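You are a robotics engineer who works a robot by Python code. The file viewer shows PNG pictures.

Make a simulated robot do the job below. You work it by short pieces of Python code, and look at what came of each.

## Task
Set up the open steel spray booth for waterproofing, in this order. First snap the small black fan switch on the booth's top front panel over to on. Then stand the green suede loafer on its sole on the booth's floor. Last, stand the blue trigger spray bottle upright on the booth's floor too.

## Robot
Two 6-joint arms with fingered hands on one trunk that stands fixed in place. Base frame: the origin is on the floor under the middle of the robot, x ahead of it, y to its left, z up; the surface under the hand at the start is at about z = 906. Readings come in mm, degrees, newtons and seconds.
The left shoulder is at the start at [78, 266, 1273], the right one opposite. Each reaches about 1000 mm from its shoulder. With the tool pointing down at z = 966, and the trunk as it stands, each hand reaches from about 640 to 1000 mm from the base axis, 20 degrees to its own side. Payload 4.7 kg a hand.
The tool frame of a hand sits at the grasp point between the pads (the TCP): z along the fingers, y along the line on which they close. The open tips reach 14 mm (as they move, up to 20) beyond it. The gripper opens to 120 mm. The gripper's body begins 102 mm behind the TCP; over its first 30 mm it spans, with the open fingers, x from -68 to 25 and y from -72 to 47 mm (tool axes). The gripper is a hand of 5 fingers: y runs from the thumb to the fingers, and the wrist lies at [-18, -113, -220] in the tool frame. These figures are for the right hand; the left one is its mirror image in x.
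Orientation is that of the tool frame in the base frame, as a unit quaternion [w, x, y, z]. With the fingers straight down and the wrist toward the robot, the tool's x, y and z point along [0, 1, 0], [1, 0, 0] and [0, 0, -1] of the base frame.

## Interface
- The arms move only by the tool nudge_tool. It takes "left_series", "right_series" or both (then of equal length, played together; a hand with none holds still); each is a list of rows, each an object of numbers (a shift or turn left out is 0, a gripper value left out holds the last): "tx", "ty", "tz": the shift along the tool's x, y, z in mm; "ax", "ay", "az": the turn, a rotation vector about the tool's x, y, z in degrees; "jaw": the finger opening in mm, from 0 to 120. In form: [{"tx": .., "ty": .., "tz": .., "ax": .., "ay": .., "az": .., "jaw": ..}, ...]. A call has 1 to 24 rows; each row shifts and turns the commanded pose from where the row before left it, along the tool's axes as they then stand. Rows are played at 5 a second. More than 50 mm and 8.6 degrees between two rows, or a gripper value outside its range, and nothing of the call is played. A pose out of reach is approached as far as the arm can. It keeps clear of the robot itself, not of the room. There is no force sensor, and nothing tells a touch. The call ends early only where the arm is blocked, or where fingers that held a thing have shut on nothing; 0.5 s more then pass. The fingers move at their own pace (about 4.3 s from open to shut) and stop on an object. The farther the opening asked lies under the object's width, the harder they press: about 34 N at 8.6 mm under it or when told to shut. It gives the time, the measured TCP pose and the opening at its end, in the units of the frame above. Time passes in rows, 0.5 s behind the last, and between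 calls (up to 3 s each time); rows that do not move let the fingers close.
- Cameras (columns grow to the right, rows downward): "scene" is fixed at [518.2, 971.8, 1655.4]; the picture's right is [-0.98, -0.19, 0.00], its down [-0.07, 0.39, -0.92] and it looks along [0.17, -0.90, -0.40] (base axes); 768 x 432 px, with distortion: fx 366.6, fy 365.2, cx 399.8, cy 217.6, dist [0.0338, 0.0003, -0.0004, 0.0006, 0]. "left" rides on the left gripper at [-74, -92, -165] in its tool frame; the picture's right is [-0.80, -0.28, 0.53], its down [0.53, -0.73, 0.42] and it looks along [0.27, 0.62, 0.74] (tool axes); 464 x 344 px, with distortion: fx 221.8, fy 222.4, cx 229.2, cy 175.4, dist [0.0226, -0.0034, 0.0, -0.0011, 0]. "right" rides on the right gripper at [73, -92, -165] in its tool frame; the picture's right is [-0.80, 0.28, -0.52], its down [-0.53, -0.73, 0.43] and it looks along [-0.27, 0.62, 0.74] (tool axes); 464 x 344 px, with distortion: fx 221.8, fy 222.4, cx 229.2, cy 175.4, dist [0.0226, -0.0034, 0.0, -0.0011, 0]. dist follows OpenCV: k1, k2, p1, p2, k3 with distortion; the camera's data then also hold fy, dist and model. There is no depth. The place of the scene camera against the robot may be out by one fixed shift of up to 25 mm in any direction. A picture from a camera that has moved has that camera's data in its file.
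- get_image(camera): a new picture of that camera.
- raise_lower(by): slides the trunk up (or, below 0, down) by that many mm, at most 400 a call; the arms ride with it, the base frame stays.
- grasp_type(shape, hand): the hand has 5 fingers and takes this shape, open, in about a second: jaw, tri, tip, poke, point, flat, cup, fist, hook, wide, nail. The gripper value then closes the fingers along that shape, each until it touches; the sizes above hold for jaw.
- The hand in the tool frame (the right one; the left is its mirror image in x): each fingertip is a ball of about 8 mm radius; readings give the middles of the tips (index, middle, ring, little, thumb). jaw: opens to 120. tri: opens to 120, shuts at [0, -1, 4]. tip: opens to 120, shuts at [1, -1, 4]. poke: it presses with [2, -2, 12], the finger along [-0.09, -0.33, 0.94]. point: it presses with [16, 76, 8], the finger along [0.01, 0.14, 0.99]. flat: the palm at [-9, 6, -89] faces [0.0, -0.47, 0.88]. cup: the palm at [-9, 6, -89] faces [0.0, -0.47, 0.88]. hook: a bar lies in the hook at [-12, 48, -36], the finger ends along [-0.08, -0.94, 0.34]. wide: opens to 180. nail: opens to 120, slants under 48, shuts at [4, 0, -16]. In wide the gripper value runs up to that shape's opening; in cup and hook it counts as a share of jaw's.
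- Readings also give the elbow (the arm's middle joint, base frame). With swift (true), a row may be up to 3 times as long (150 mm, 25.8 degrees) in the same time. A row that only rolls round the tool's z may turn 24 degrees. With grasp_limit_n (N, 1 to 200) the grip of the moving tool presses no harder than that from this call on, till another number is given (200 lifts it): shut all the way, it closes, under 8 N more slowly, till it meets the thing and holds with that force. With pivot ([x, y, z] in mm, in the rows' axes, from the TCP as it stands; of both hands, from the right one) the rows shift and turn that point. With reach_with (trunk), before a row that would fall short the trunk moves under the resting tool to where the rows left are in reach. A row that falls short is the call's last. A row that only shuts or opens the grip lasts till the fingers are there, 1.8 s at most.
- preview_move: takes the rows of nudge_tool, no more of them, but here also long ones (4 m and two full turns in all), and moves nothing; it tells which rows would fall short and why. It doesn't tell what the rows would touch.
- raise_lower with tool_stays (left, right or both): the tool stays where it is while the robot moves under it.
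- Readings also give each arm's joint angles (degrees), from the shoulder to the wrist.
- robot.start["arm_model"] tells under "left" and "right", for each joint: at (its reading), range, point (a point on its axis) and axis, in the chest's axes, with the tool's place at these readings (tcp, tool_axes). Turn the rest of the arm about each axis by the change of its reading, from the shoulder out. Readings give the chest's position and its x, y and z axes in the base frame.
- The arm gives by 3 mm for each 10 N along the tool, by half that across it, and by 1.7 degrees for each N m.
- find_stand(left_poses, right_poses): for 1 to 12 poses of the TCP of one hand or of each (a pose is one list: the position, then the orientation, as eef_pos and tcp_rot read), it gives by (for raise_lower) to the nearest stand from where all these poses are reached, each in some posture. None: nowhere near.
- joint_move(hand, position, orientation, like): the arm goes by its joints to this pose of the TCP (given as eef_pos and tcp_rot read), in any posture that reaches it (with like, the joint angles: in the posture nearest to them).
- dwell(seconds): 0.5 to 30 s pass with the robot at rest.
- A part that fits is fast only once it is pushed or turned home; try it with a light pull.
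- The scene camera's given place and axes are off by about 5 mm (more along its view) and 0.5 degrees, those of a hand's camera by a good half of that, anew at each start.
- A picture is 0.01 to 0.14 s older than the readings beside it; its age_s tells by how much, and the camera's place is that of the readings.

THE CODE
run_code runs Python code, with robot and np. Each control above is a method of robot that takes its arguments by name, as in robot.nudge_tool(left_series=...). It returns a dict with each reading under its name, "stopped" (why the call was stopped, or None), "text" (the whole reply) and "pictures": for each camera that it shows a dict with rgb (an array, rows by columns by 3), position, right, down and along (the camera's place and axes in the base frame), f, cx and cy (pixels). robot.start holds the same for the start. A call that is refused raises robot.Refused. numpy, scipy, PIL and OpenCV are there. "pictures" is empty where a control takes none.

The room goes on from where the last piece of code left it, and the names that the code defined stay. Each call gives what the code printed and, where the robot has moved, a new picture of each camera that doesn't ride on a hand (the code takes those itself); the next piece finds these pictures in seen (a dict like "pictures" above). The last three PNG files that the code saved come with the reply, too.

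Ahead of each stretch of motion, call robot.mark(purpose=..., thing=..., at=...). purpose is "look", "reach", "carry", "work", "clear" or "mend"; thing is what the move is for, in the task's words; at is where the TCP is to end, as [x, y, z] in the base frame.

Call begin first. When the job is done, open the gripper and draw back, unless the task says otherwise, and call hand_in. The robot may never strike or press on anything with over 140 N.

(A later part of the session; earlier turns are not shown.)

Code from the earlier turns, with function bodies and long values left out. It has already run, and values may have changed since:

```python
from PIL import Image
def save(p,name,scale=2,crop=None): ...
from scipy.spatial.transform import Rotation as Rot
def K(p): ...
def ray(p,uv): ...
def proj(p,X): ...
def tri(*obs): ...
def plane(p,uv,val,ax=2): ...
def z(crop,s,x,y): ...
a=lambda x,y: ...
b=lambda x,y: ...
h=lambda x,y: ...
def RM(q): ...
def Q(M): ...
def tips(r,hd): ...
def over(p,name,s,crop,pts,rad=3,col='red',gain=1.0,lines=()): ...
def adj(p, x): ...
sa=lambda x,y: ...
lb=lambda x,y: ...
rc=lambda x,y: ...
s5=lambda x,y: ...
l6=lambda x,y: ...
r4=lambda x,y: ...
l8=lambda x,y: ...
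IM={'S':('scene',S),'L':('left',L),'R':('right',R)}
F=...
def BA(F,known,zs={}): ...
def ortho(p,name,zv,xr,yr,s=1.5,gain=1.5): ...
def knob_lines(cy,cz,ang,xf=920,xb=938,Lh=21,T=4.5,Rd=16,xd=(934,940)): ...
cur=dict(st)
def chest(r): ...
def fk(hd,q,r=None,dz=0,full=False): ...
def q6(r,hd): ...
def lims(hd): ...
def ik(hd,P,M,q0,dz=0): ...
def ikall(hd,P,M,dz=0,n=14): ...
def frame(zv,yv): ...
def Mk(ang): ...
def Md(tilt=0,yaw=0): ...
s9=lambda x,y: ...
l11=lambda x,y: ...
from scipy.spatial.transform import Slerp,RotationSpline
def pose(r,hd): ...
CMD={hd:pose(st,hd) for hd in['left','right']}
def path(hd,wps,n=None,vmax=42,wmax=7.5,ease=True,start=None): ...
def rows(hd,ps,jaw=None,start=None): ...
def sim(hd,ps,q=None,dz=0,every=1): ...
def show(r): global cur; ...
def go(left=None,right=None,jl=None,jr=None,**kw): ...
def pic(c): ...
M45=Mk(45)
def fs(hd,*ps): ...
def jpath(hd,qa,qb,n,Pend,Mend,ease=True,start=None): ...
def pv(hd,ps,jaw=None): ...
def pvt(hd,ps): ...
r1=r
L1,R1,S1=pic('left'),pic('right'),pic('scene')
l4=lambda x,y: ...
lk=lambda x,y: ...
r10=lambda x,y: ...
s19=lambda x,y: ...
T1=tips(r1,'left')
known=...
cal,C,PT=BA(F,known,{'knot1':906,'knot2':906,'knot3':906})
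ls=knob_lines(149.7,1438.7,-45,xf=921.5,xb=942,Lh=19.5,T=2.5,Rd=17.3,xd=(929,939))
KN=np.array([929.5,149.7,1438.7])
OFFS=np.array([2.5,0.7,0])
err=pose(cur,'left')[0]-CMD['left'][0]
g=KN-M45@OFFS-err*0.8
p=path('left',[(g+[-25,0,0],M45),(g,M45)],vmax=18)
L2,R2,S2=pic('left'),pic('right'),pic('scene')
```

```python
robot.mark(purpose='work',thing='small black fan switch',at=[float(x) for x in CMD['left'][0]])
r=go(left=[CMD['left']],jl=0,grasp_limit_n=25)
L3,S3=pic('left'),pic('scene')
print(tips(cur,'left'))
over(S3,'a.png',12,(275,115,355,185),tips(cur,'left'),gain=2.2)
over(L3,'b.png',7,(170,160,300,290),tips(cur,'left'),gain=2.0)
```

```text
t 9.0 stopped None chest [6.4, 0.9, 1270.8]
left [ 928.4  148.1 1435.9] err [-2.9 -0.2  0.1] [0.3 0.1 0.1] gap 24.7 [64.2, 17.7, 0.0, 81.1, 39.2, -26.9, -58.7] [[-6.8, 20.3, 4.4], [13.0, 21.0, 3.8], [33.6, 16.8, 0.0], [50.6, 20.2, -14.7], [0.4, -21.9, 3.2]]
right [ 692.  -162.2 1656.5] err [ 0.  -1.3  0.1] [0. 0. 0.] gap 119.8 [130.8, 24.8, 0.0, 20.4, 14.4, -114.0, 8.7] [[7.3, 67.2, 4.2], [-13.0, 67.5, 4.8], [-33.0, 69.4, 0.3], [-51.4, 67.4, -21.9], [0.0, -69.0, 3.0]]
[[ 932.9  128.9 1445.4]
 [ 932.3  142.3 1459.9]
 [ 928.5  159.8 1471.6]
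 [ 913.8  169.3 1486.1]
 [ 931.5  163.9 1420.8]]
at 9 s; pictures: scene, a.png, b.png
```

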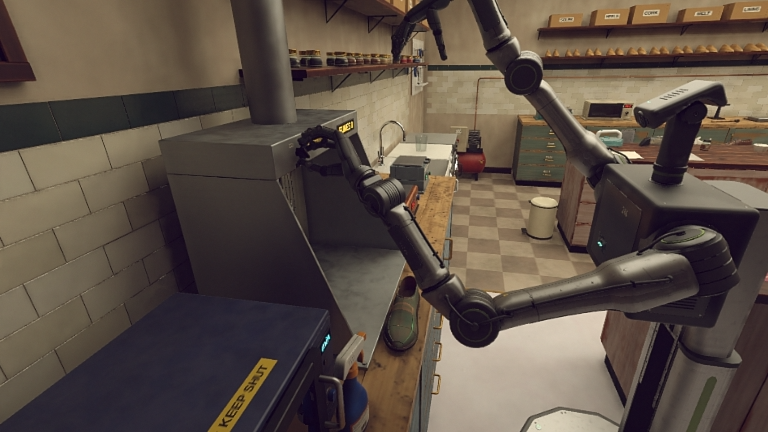

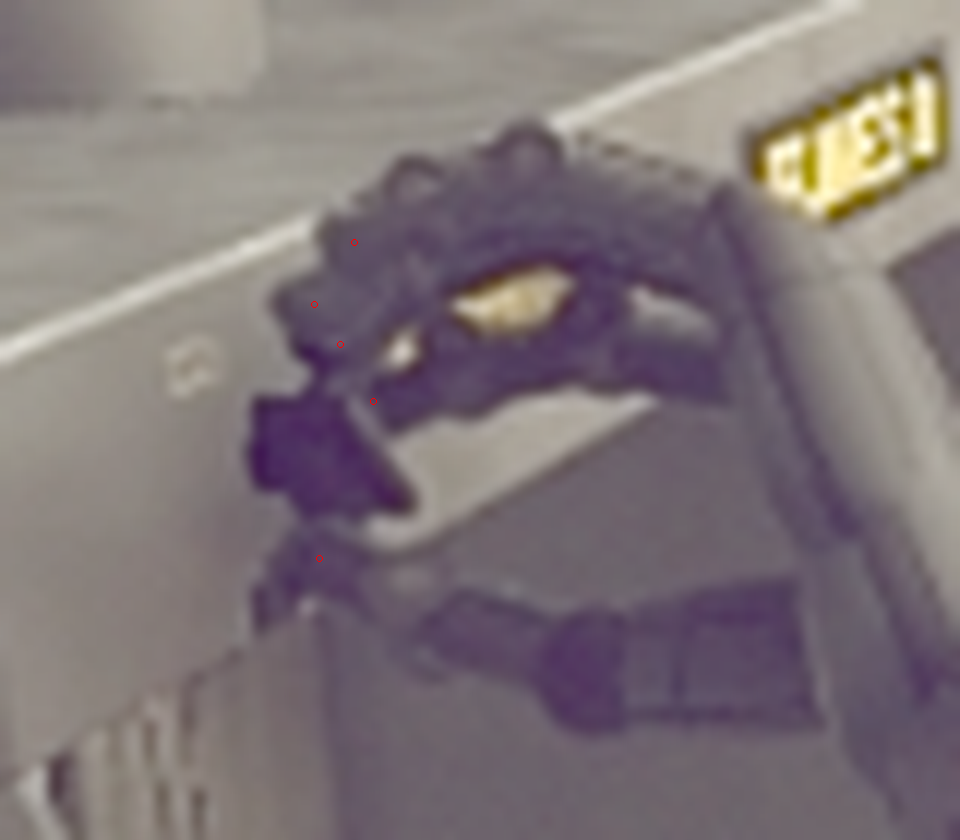

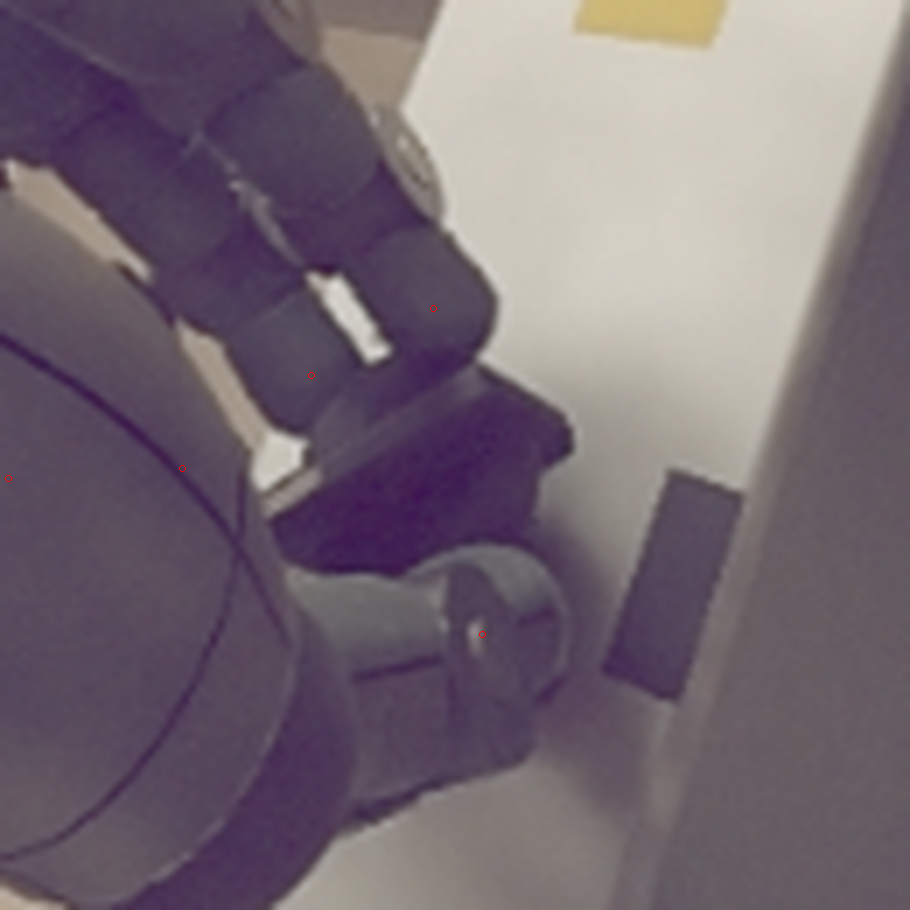

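```python
OFFS=np.array([3.2,0.6,0]);c0=CMD['left'][0]+M45@OFFS
w=np.minimum(1,np.minimum(np.arange(1,14),np.arange(13,0,-1))/3);angs=45+89*np.cumsum(w)/w.sum()
p=[(c0-Mk(a_)@OFFS,Mk(a_)) for a_ in angs]
t_=pvt('left',p);print(t_);assert t_.startswith('every')
robot.mark(purpose='work',thing='small black fan switch',at=[float(x) for x in p[-1][0]])
r=go(left=p)
L4,S4,R4=pic('left'),pic('scene'),pic('right')
print(tips(cur,'left'))
over(S4,'a.png',12,(275,115,365,185),tips(cur,'left'),gain=2.2)
over(L4,'b.png',7,(170,160,300,290),tips(cur,'left'),gain=2.0)
over(R4,'c.png',10,(0,25,110,115),tips(cur,'left'),gain=2.0)
```

```text
every row is in reach
t 12.3 stopped None chest [6.5, 1.1, 1270.8]
left [ 928.2  152.6 1437.2] err [-3.1 -0.2  0.6] [-0.1  0.  -0.1] gap 21.8 [81.8, 20.6, 0.0, 70.3, 36.2, -82.8, -128.4] [[-8.5, 19.9, 5.2], [11.1, 20.4, 4.2], [33.2, 15.5, -0.1], [50.9, 17.6, -15.5], [-0.8, -21.0, 3.0]]
right [ 691.7 -161.6 1656. ] err [-0.3 -0.7 -0.4] [0. 0. 0.] gap 119.8 [130.8, 24.8, 0.0, 20.5, 14.4, -114.0, 8.7] [[7.3, 67.2, 4.2], [-13.0, 67.5, 4.8], [-33.0, 69.4, 0.3], [-51.4, 67.4, -21.9], [0.0, -69.0, 3.0]]
[[ 933.4  144.2 1417.3]
 [ 932.4  130.2 1431. ]
 [ 928.1  118.4 1450.4]
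 [ 912.7  104.6 1461.7]
 [ 931.2  168.3 1451.2]]
at 14 s; pictures: scene, a.png, b.png, c.png
```

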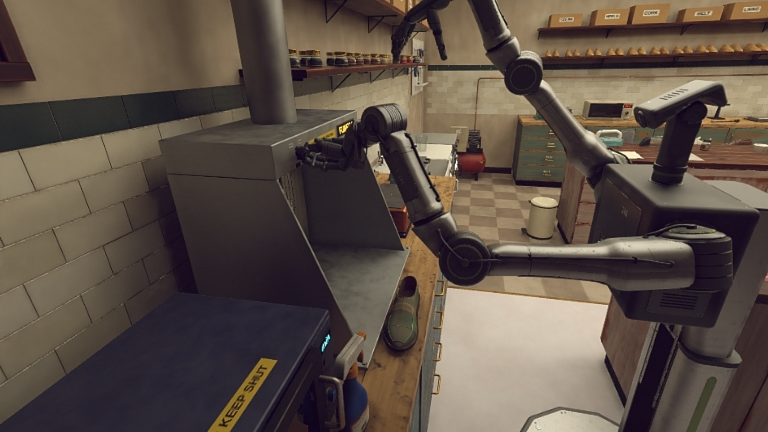

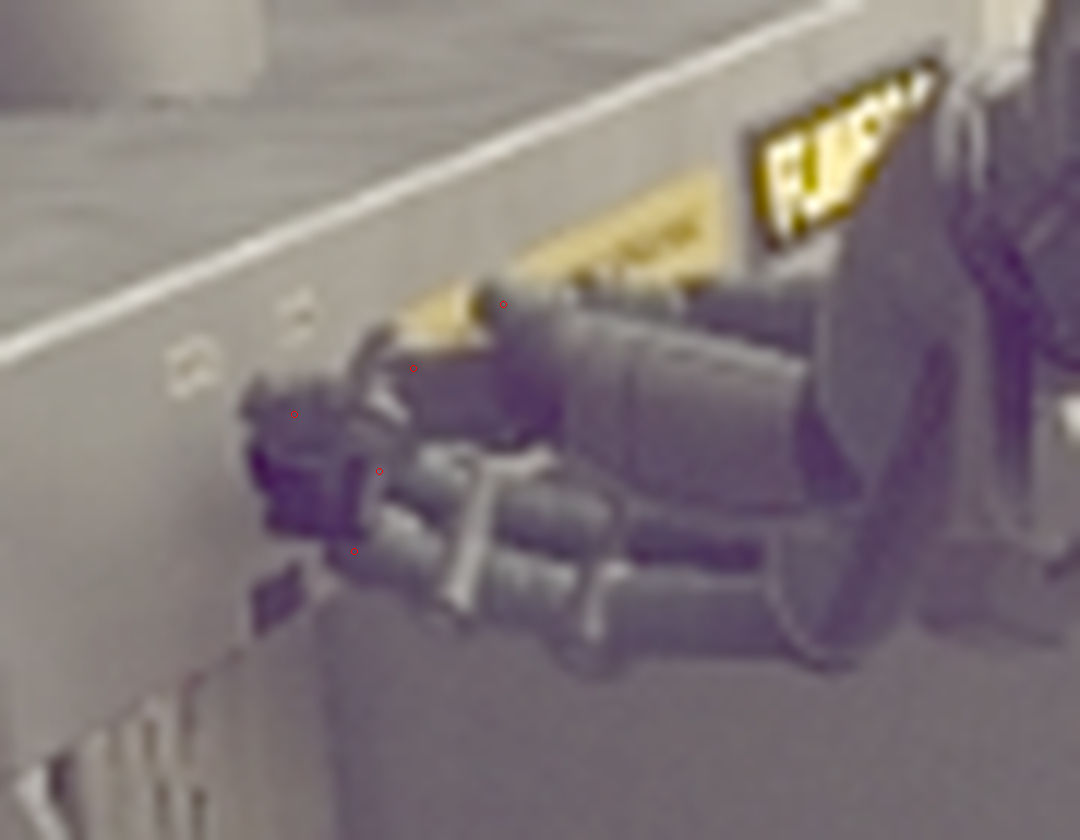

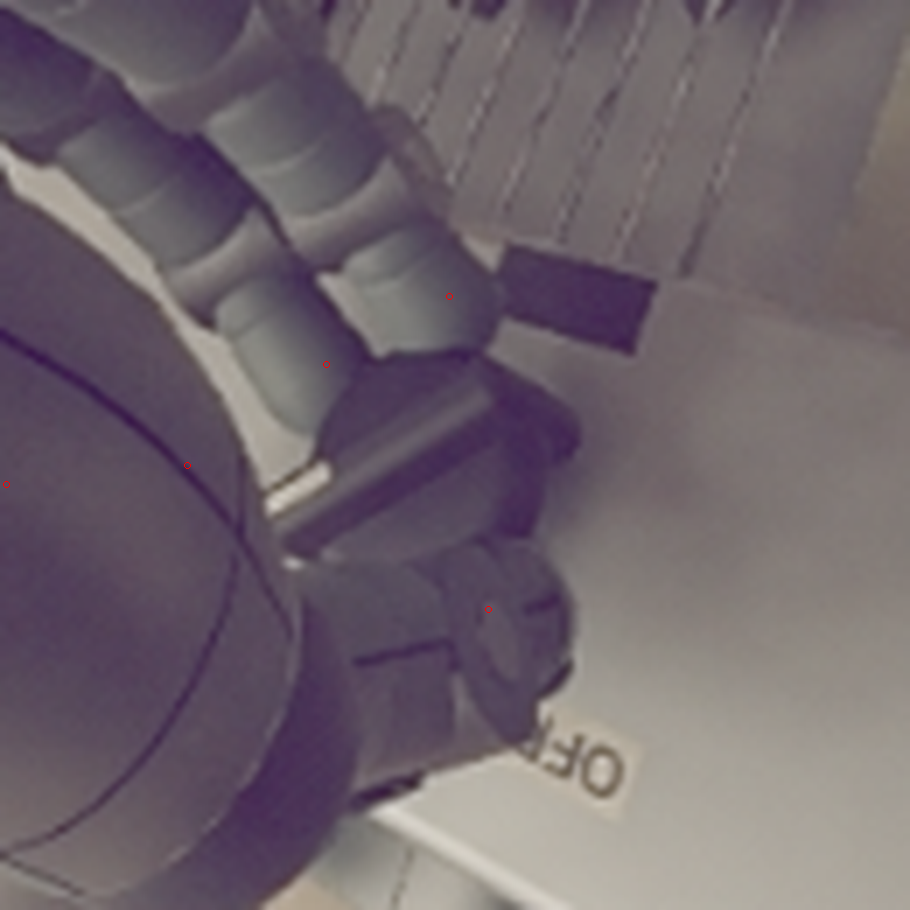

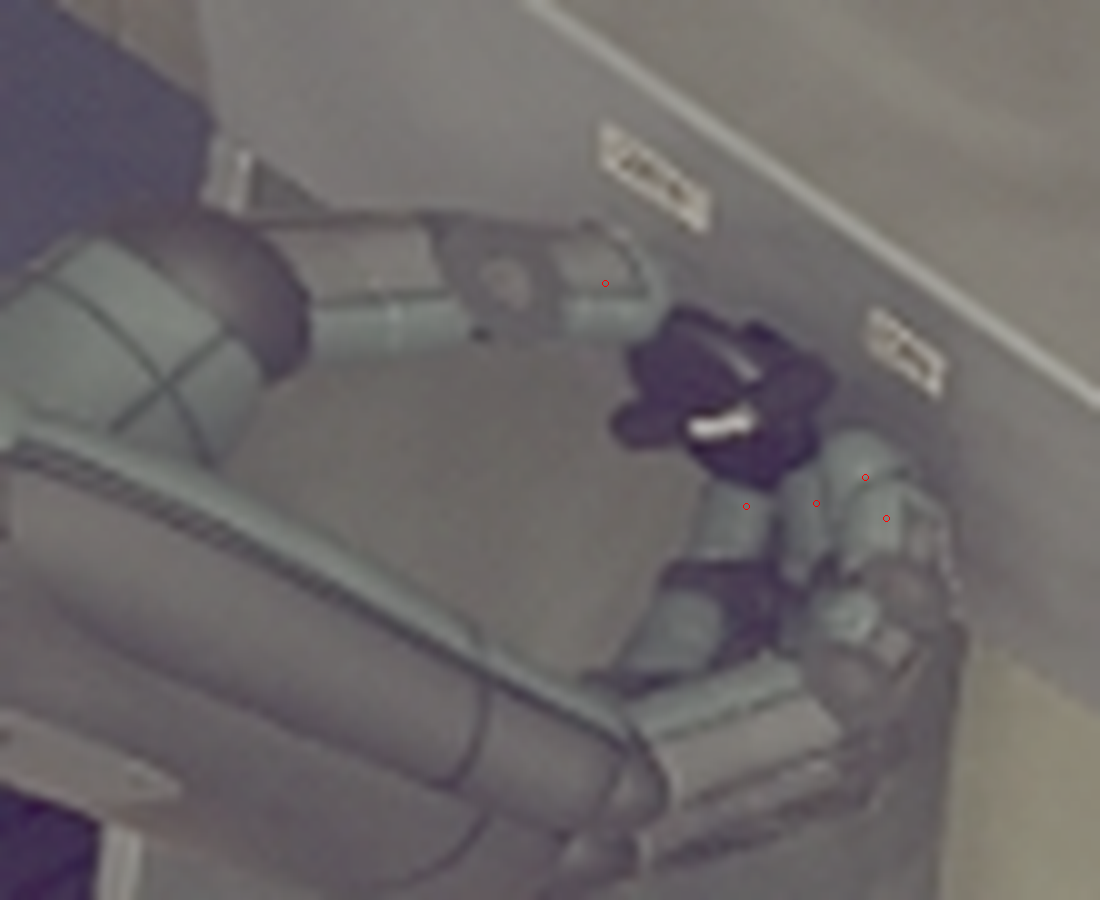

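```python
def Ml(lean=0,tilt=0,yaw=0):
    return Rot.from_euler('z',yaw,degrees=True).as_matrix()@Rot.from_euler('x',-lean,degrees=True).as_matrix()@Md(tilt)
print(np.round(Ml(15),2).tolist())
MS=Ml(15,0,0);GS=np.array([696,60,945.])
P,M=CMD['left']
out=P+[-55,0,0]
above=GS+[0,14,85]
sl=Slerp([0,1],Rot.from_matrix([M,MS]));print(np.degrees(Rot.from_matrix(M.T@MS).magnitude()))
p=path('left',[(out,M),(np.array([770,140,1290.]),sl(.45).as_matrix()),(above,MS)],wmax=8.3)
print(len(p));q=sim('left',p)
p2=[(GS,MS),(GS+[5,0,55],MS),(np.array([800,0,1005.]),MS),(np.array([900,-80,990.]),MS),(np.array([900,-80,955.]),MS)]
sim('left',p2,q)
print(pvt('left',p[1::2]+p2))
ortho(C['R'],'a.png',925,(600,800),(-90,240),3,gain=2)
ortho(C['S'],'b.png',925,(600,800),(-90,240),3,gain=2)
ortho(C['L'],'c.png',925,(600,800),(-90,240),3,gain=2)
```

```text
[[0.0, 1.0, 0.0], [0.97, 0.0, -0.26], [-0.26, 0.0, -0.97]]
158.21509748113522
23
0 [ 918.  153. 1437.] [  81.   21.   72.   36.  -84. -128.] 0.0 elb [ 520.  296. 1263.] wr [ 697.  222. 1528.]
1 [ 891.  153. 1437.] [  79.   21.   79.   36.  -88. -125.] 0.0 elb [ 519.  302. 1249.] wr [ 670.  222. 1528.]
2 [ 863.  153. 1435.] [  78.   21.   86.   35.  -92. -116.] 0.0 elb [ 518.  302. 1240.] wr [ 642.  215. 1530.]
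3 [ 845.  152. 1428.] [  77.   19.   89.   32.  -95. -107.] 0.0 elb [ 517.  296. 1232.] wr [ 624.  205. 1529.]
4 [ 830.  151. 1416.] [ 76.  18.  93.  29. -98. -98.] 0.0 elb [ 516.  288. 1223.] wr [ 610.  195. 1523.]
5 [ 818.  150. 1399.] [  75.   17.   95.   26. -100.  -90.] 0.0 elb [ 515.  279. 1212.] wr [ 600.  186. 1514.]
6 [ 807.  149. 1380.] [  74.   15.   98.   23. -103.  -82.] 0.0 elb [ 513.  271. 1199.] wr [ 593.  177. 1503.]
7 [ 797.  147. 1359.] [  73.   13.   99.   20. -105.  -75.] 0.0 elb [ 510.  262. 1185.] wr [ 587.  169. 1490.]
8 [ 788.  145. 1337.] [  71.   12.  101.   17. -106.  -67.] 0.0 elb [ 506.  254. 1172.] wr [ 584.  162. 1476.]
9 [ 780.  143. 1315.] [  70.   10.  102.   14. -108.  -60.] 0.0 elb [ 502.  246. 1158.] wr [ 582.  156. 1463.]
10 [ 772.  140. 1294.] [  68.    9.  103.   12. -109.  -53.] 0.0 elb [ 498.  240. 1147.] wr [ 580.  152. 1451.]
11 [ 763.  138. 1274.] [  67.    8.  104.   11. -111.  -46.] 0.0 elb [ 494.  236. 1136.] wr [ 578.  149. 1440.]
12 [ 754.  134. 1253.] [  66.    7.  104.    9. -112.  -39.] 0.0 elb [ 489.  231. 1124.] wr [ 578.  146. 1427.]
13 [ 746.  130. 1232.] [  64.    6.  105.    8. -113.  -32.] 0.0 elb [ 483.  227. 1111.] wr [ 577.  144. 1413.]
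14 [ 738.  125. 1209.] [  62.    5.  106.    7. -114.  -25.] 0.0 elb [ 476.  224. 1097.] wr [ 578.  143. 1398.]
15 [ 731.  119. 1186.] [  60.    4.  106.    6. -114.  -18.] 0.0 elb [ 468.  220. 1082.] wr [ 578.  142. 1381.]
16 [ 724.  113. 1162.] [  58.    3.  106.    6. -114.  -11.] 0.0 elb [ 459.  218. 1067.] wr [ 579.  142. 1362.]
17 [ 717.  106. 1137.] [  56.    2.  107.    5. -114.   -4.] 0.0 elb [ 448.  215. 1050.] wr [ 580.  143. 1341.]
18 [ 711.   99. 1111.] [  53.    1.  107.    5. -113.    3.] 0.0 elb [ 436.  213. 1033.] wr [ 581.  144. 1318.]
19 [ 705.   91. 1085.] [  50.   -0.  107.    5. -112.   10.] 0.0 elb [ 422.  211. 1015.] wr [ 582.  145. 1294.]
20 [ 700.   83. 1058.] [  47.   -1.  107.    6. -110.   17.] 0.0 elb [407. 209. 997.] wr [ 582.  146. 1267.]
21 [ 697.   77. 1039.] [  45.   -2.  107.    6. -109.   21.] 0.0 elb [396. 208. 985.] wr [ 582.  148. 1248.]
22 [ 696.   74. 1030.] [  44.   -2.  106.    6. -108.   23.] 0.0 elb [390. 208. 980.] wr [ 583.  148. 1238.]
0 [696.  60. 945.] [ 36.  -7. 102.   1. -97.  18.] 0.0 elb [339. 184. 940.] wr [ 583.  134. 1153.]
1 [ 701.   60. 1000.] [  42.   -5.  104.    3. -104.   21.] 0.0 elb [373. 191. 967.] wr [ 588.  134. 1208.]
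2 [ 800.    0. 1005.] [ 54.  -5.  78.   3. -89.  25.] 0.0 elb [ 429.  169. 1035.] wr [ 687.   74. 1213.]
3 [900. -80. 990.] [ 77.  -5.  27.   7. -59.  30.] 0.0 elb [ 485.  122. 1183.] wr [ 787.   -6. 1198.]
4 [900. -80. 955.] [ 77.  -6.  21.   7. -53.  29.] 0.0 elb [ 484.  118. 1183.] wr [ 787.   -6. 1163.]
every row is in reach
at 16 s; pictures: scene, a.png, b.png, c.png
```

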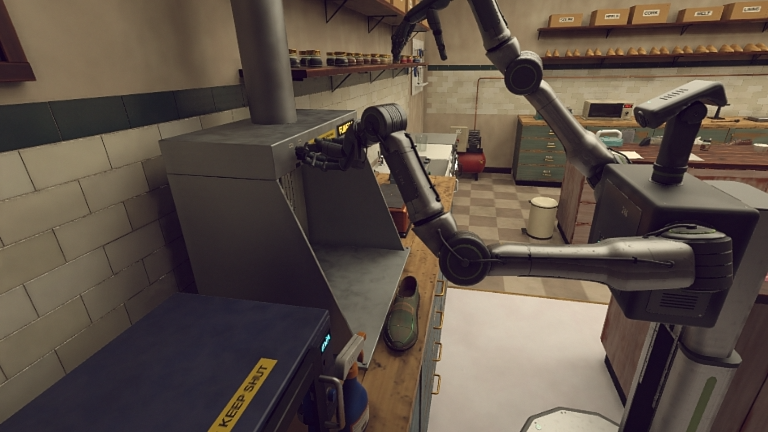

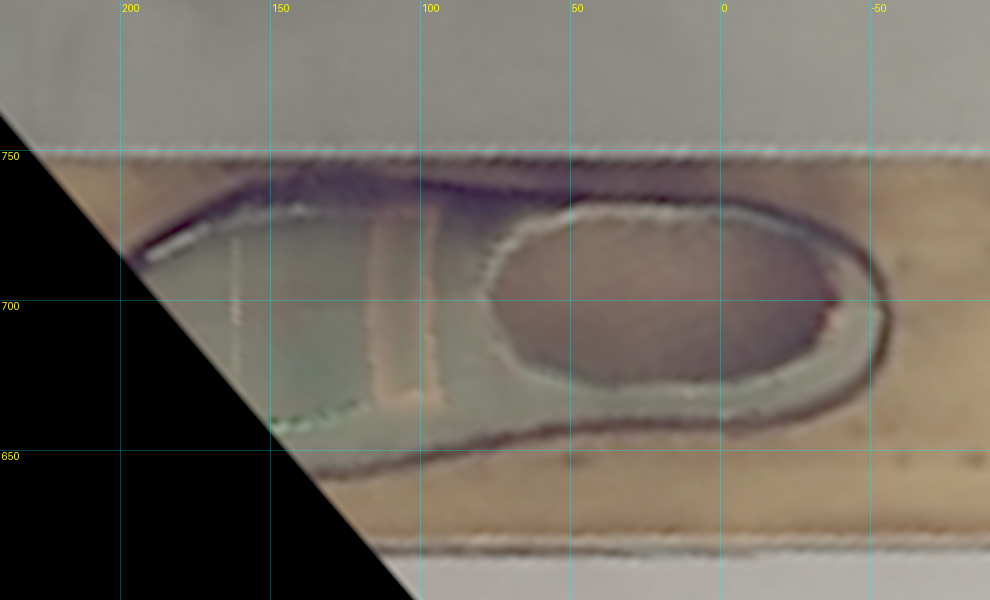

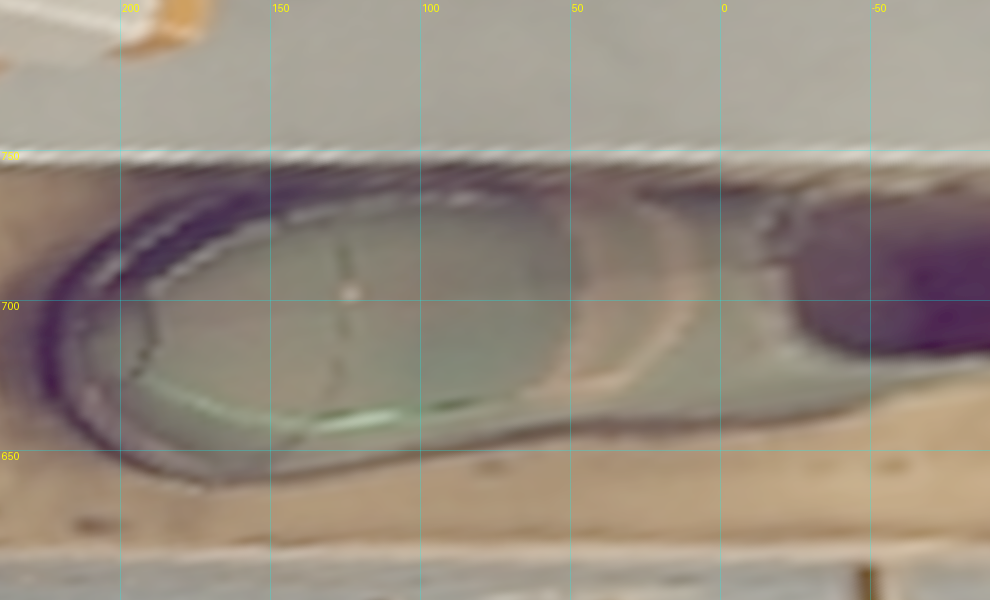

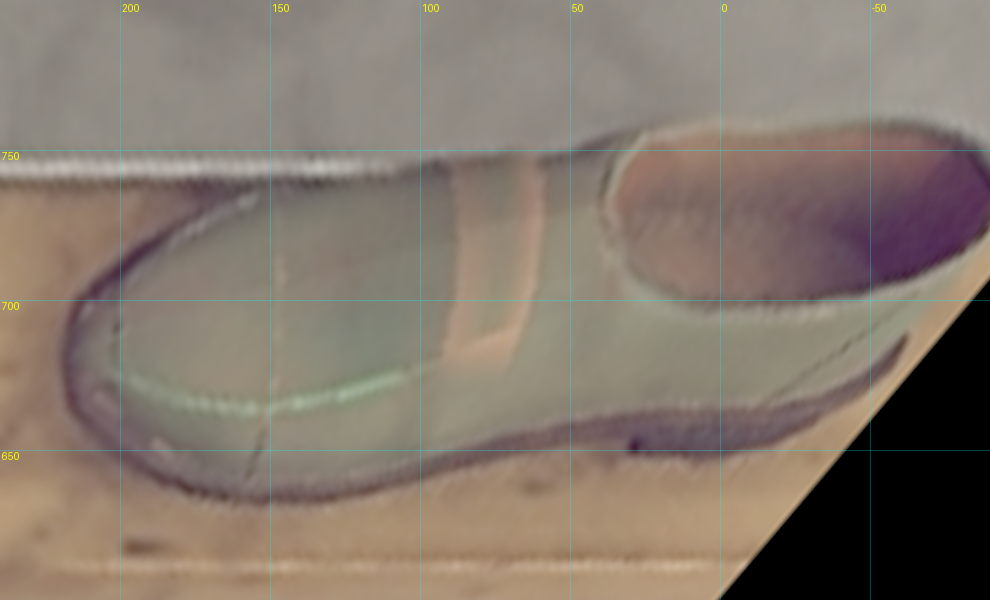

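```python
GS=np.array([696,57,948.]);above=GS+[0,14,85]
p=path('left',[(out,M),(np.array([800,140,1280.]),sl(.42).as_matrix()),(np.array([730,105,1125.]),sl(.78).as_matrix()),(above,MS)],wmax=8.3)
print(len(p));q=sim('left',p,every=3)
t_=pvt('left',p);print(t_);assert t_.startswith('every') and len(p)<=23
robot.mark(purpose='clear',thing='small black fan switch',at=[float(x) for x in out])
r=go(left=[CMD['left']],jl=46)
robot.mark(purpose='reach',thing='green suede loafer',at=[float(x) for x in GS])
r=go(left=p,jl=108)
L5,S5,R5=pic('left'),pic('scene'),pic('right')
tg=np.array(cur['left_fingertips'])@MS.T+GS;print(tg)
over(L5,'a.png',2.2,(0,0,464,344),tg,gain=1.6)
over(R5,'b.png',3.2,(0,20,300,320),tg,gain=1.8)
over(R5,'c.png',14,(45,30,105,90),[],gain=2.2,lines=knob_lines(149.7,1438.7,45,xf=921.5,xb=942,Lh=18.5,T=2.5,Rd=16,xd=(932,)))
```

```text
23
0 [ 918.  153. 1437.] [  81.   21.   72.   36.  -84. -128.] 0.0 elb [ 520.  296. 1263.] wr [ 697.  222. 1528.]
3 [ 852.  152. 1426.] [  77.   19.   88.   32.  -94. -107.] 0.0 elb [ 517.  295. 1232.] wr [ 631.  205. 1526.]
6 [ 826.  148. 1367.] [ 73.  14.  95.  22. -99. -83.] 0.0 elb [ 511.  269. 1192.] wr [ 612.  176. 1489.]
9 [ 805.  141. 1293.] [  68.   10.   98.   13. -103.  -62.] 0.0 elb [ 498.  245. 1146.] wr [ 607.  155. 1441.]
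12 [ 776.  131. 1229.] [  64.    6.  101.    8. -107.  -41.] 0.0 elb [ 482.  228. 1109.] wr [ 599.  143. 1403.]
15 [ 745.  115. 1162.] [  58.    3.  104.    5. -110.  -19.] 0.0 elb [ 459.  216. 1068.] wr [ 593.  138. 1357.]
18 [ 719.   96. 1097.] [  52.    0.  105.    4. -111.    2.] 0.0 elb [ 430.  210. 1025.] wr [ 589.  141. 1303.]
21 [ 698.   74. 1040.] [  45.   -2.  106.    6. -109.   21.] 0.0 elb [397. 205. 986.] wr [ 584.  145. 1249.]
22 [ 696.   71. 1033.] [  44.   -3.  106.    6. -109.   24.] 0.0 elb [392. 205. 982.] wr [ 583.  145. 1241.]
every row is in reach
t 20.0 stopped None chest [6.7, 0.5, 1270.8]
left [ 928.6  151.2 1435.7] err [-2.7 -1.6 -0.9] [-0.1  0.  -0.3] gap 47.1 [81.9, 20.5, 0.0, 70.0, 36.2, -82.6, -128.5] [[-7.5, 30.8, 5.1], [12.6, 31.5, 4.6], [32.2, 32.5, -0.4], [52.0, 34.1, -14.9], [0.3, -33.9, 3.2]]
right [ 692.6 -162.4 1656.7] err [ 0.6 -1.5  0.3] [0. 0. 0.] gap 119.8 [130.8, 24.8, 0.0, 20.5, 14.4, -114.1, 8.7] [[7.3, 67.2, 4.2], [-13.0, 67.5, 4.8], [-33.0, 69.4, 0.3], [-51.4, 67.4, -21.9], [0.0, -69.0, 3.0]]
t 25.7 stopped None chest [6.8, -0.1, 1271.4]
left [ 693.6   70.1 1033.2] err [-2.4 -0.9  0.2] [ 0.2 -0.2 -0.1] gap 106.5 [44.2, -3.1, 0.0, 107.5, 4.9, -109.4, 23.1] [[-7.1, 61.6, 5.3], [13.3, 62.7, 3.3], [33.0, 63.2, 0.8], [51.2, 62.1, -20.3], [-0.6, -63.1, 2.9]]
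right [ 692.2 -162.9 1656.4] err [ 0.2 -2.   0. ] [0. 0. 0.] gap 119.8 [130.8, 24.8, 0.0, 20.3, 14.4, -113.8, 8.7] [[7.3, 67.2, 4.2], [-13.0, 67.5, 4.8], [-33.0, 69.4, 0.3], [-51.4, 67.4, -21.9], [0.0, -69.0, 3.0]]
[[757.6  48.8 944.7]
 [758.7  69.  941.4]
 [759.2  88.7 938.7]
 [758.1 111.7 954.4]
 [632.9  55.7 945.4]]
at 27 s; pictures: scene, a.png, b.png, c.png
```

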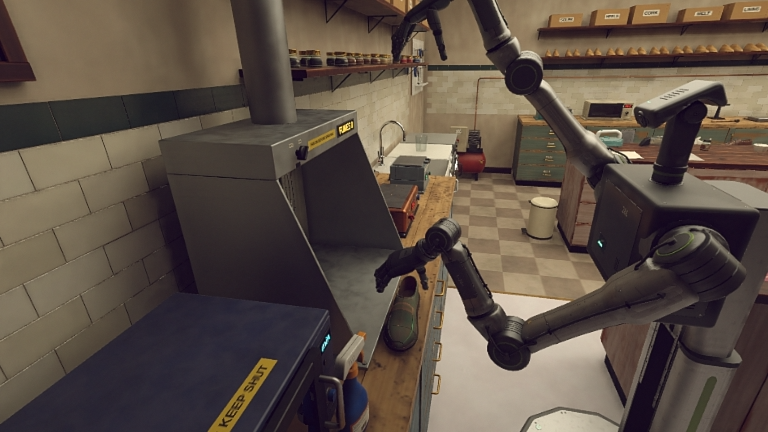

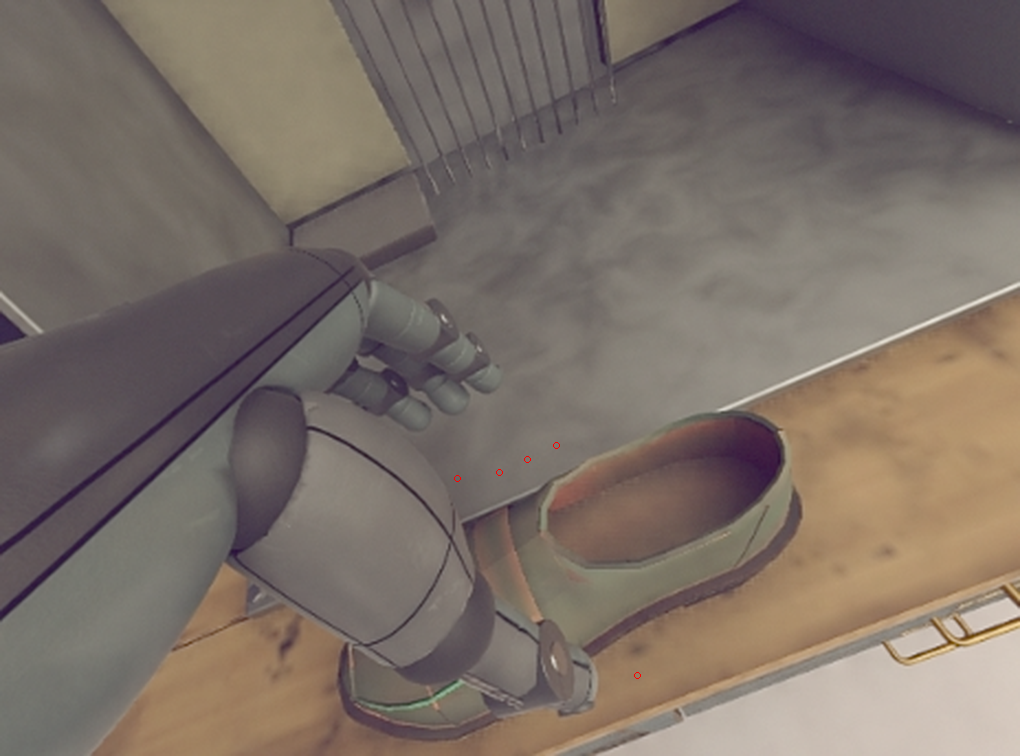

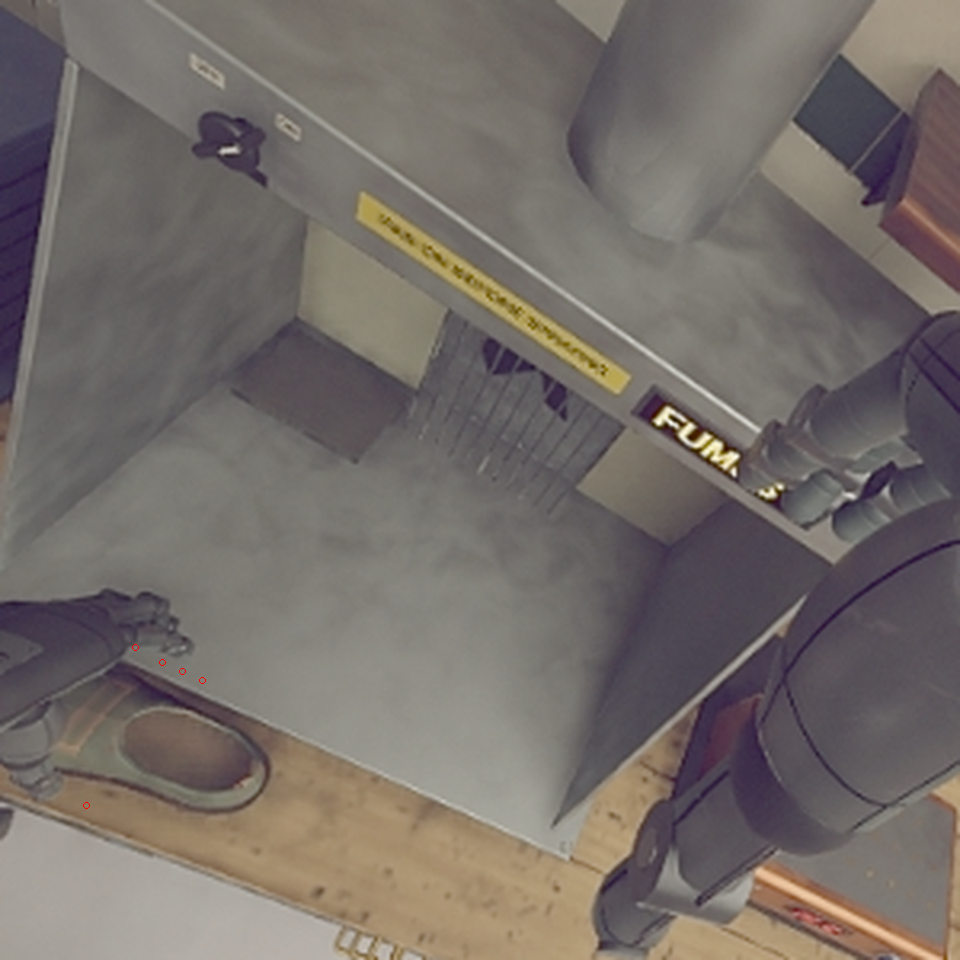

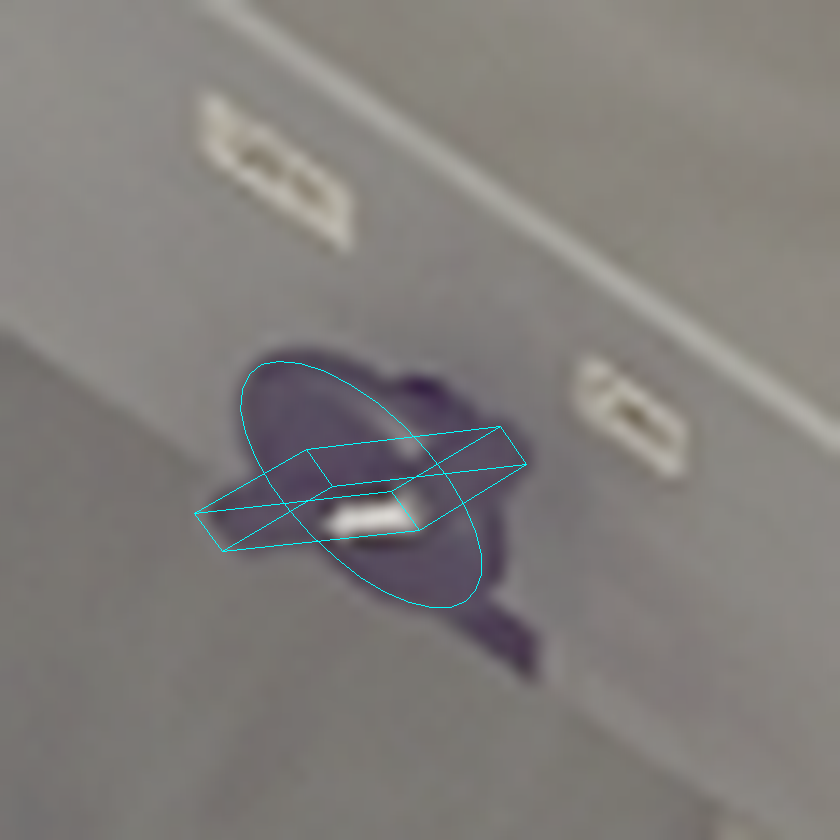

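```python
ims=[R1['rgb'],R5['rgb'],pic('right')['rgb']]
arr=np.concatenate([i[105:185,115:205] for i in ims],1)
Image.fromarray(np.clip((arr/255.)**(1/2.2)*255,0,255).astype(np.uint8)).resize((arr.shape[1]*5,arr.shape[0]*5),Image.LANCZOS).save('a.png')
l22=lambda x,y:z((0,0),2.2,x,y)
print('knot1',plane(L5,l22(283,660),906),'knot3',plane(L5,l22(623,645),906),'FL',plane(L5,l22(250,614),916))
print('edge',plane(L5,l22(720,410),916),plane(L5,l22(1015,285),916))
print('strap2',tri((L5,l22(543,617)),(C['R'],rc(245,612))))
print('throat',tri((L5,l22(543,510)),(C['R'],rc(392,525))))
ortho(L5,'b.png',932,(600,800),(-90,240),3,gain=2)
over(S5,'c.png',8,(360,230,470,360),tg,gain=2)
```

```text
knot1 [715.4 266.  906. ] knot3 [651.8  58.7 906. ] FL [749.2 284.  916. ]
edge [750.8 -54.3 916. ] [ 751.2 -239.7  916. ]
strap2 (array([660.8,  81.3, 983.2]), [0.6, 0.6])
throat (array([ 687.8,   61. , 1022.6]), [0.8, 0.8])
at 29 s; pictures: a.png, b.png, c.png
```

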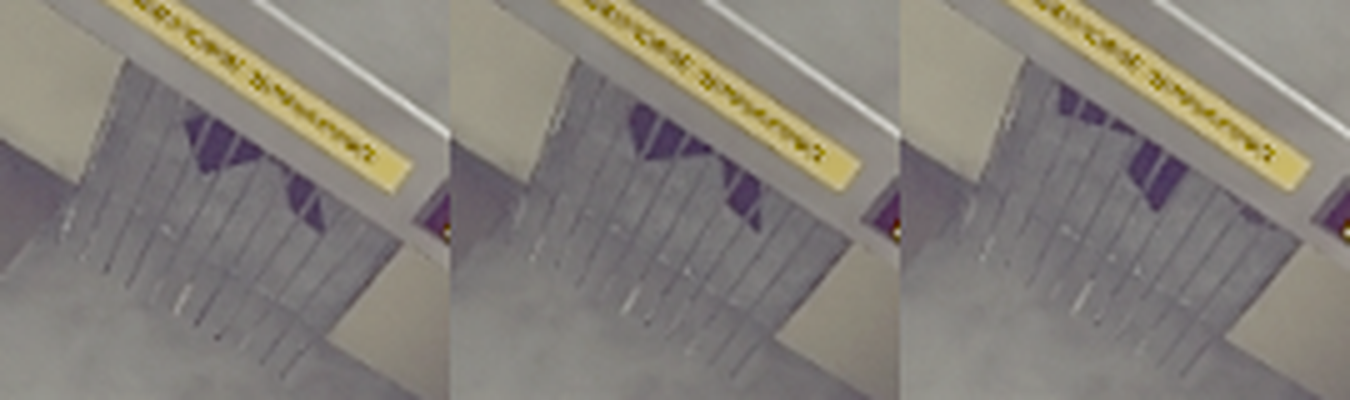

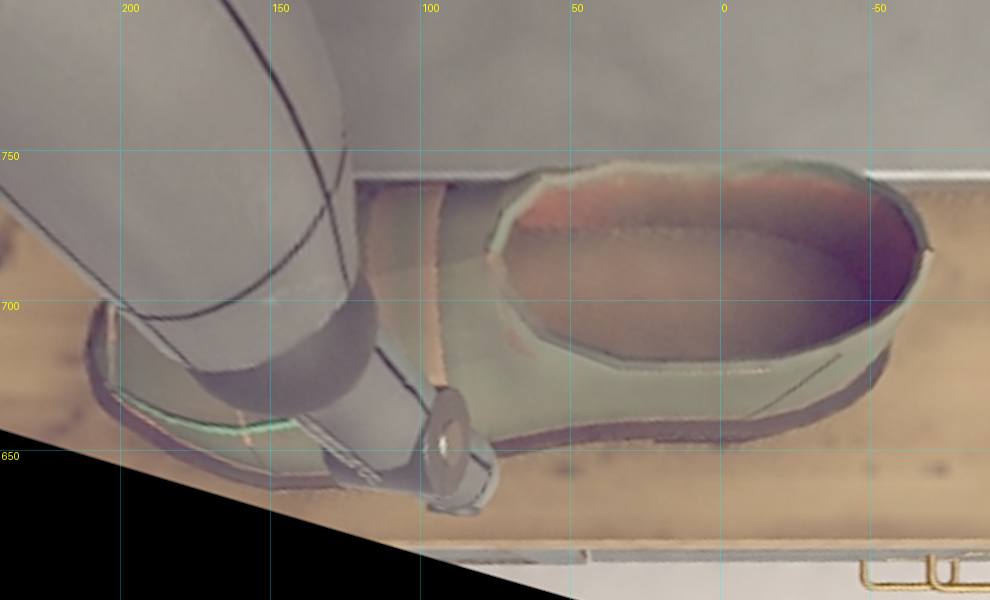

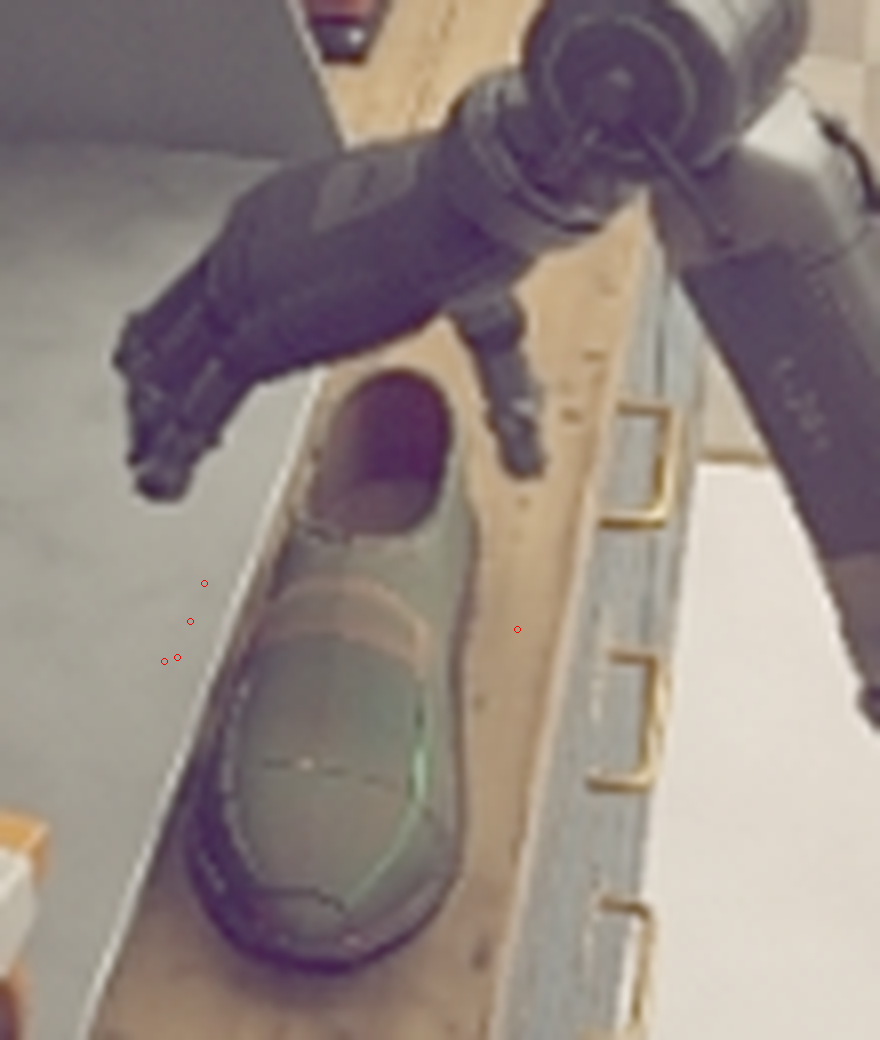

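```python
GS=np.array([697.5,57,946.])
robot.mark(purpose='reach',thing='green suede loafer',at=[float(x) for x in GS])
p=path('left',[(GS,MS)],vmax=24)
n=len(p);print(n,pvt('left',p))
r=go(left=p+[p[-1]],jl=[108]*(n-2)+[100,96,0],grasp_limit_n=25)
L6,S6=pic('left'),pic('scene')
print(tips(cur,'left'))
over(L6,'a.png',2.2,(0,0,464,344),tips(cur,'left'),gain=1.6)
over(S6,'b.png',8,(360,230,470,360),tips(cur,'left'),gain=2)
```

```text
6 every row is in reach
t 33.9 stopped None chest [6.7, -0.3, 1271.5]
left [696.4  56.  947.8] err [-1.1 -1.   1.8] [ 0.3 -0.3 -0.1] gap 58.0 [36.0, -8.0, 0.0, 103.2, 0.0, -97.7, 18.0] [[-6.8, 38.0, 5.5], [14.2, 40.0, 4.1], [32.8, 40.6, 0.1], [51.7, 36.0, -13.9], [0.3, -39.0, 4.2]]
right [ 690.1 -163.9 1655.5] err [-1.9 -3.  -0.9] [0. 0. 0.] gap 119.8 [130.8, 24.7, 0.0, 20.3, 14.4, -113.8, 8.7] [[7.3, 67.2, 4.2], [-13.0, 67.5, 4.8], [-33.0, 69.4, 0.3], [-51.4, 67.4, -21.9], [0.0, -69.0, 3.0]]
[[734.4  47.9 944.4]
 [736.5  68.6 940.4]
 [737.1  87.6 939.6]
 [732.5 109.5 948.3]
 [657.4  55.3 943.5]]
at 35 s; pictures: scene, a.png, b.png
```

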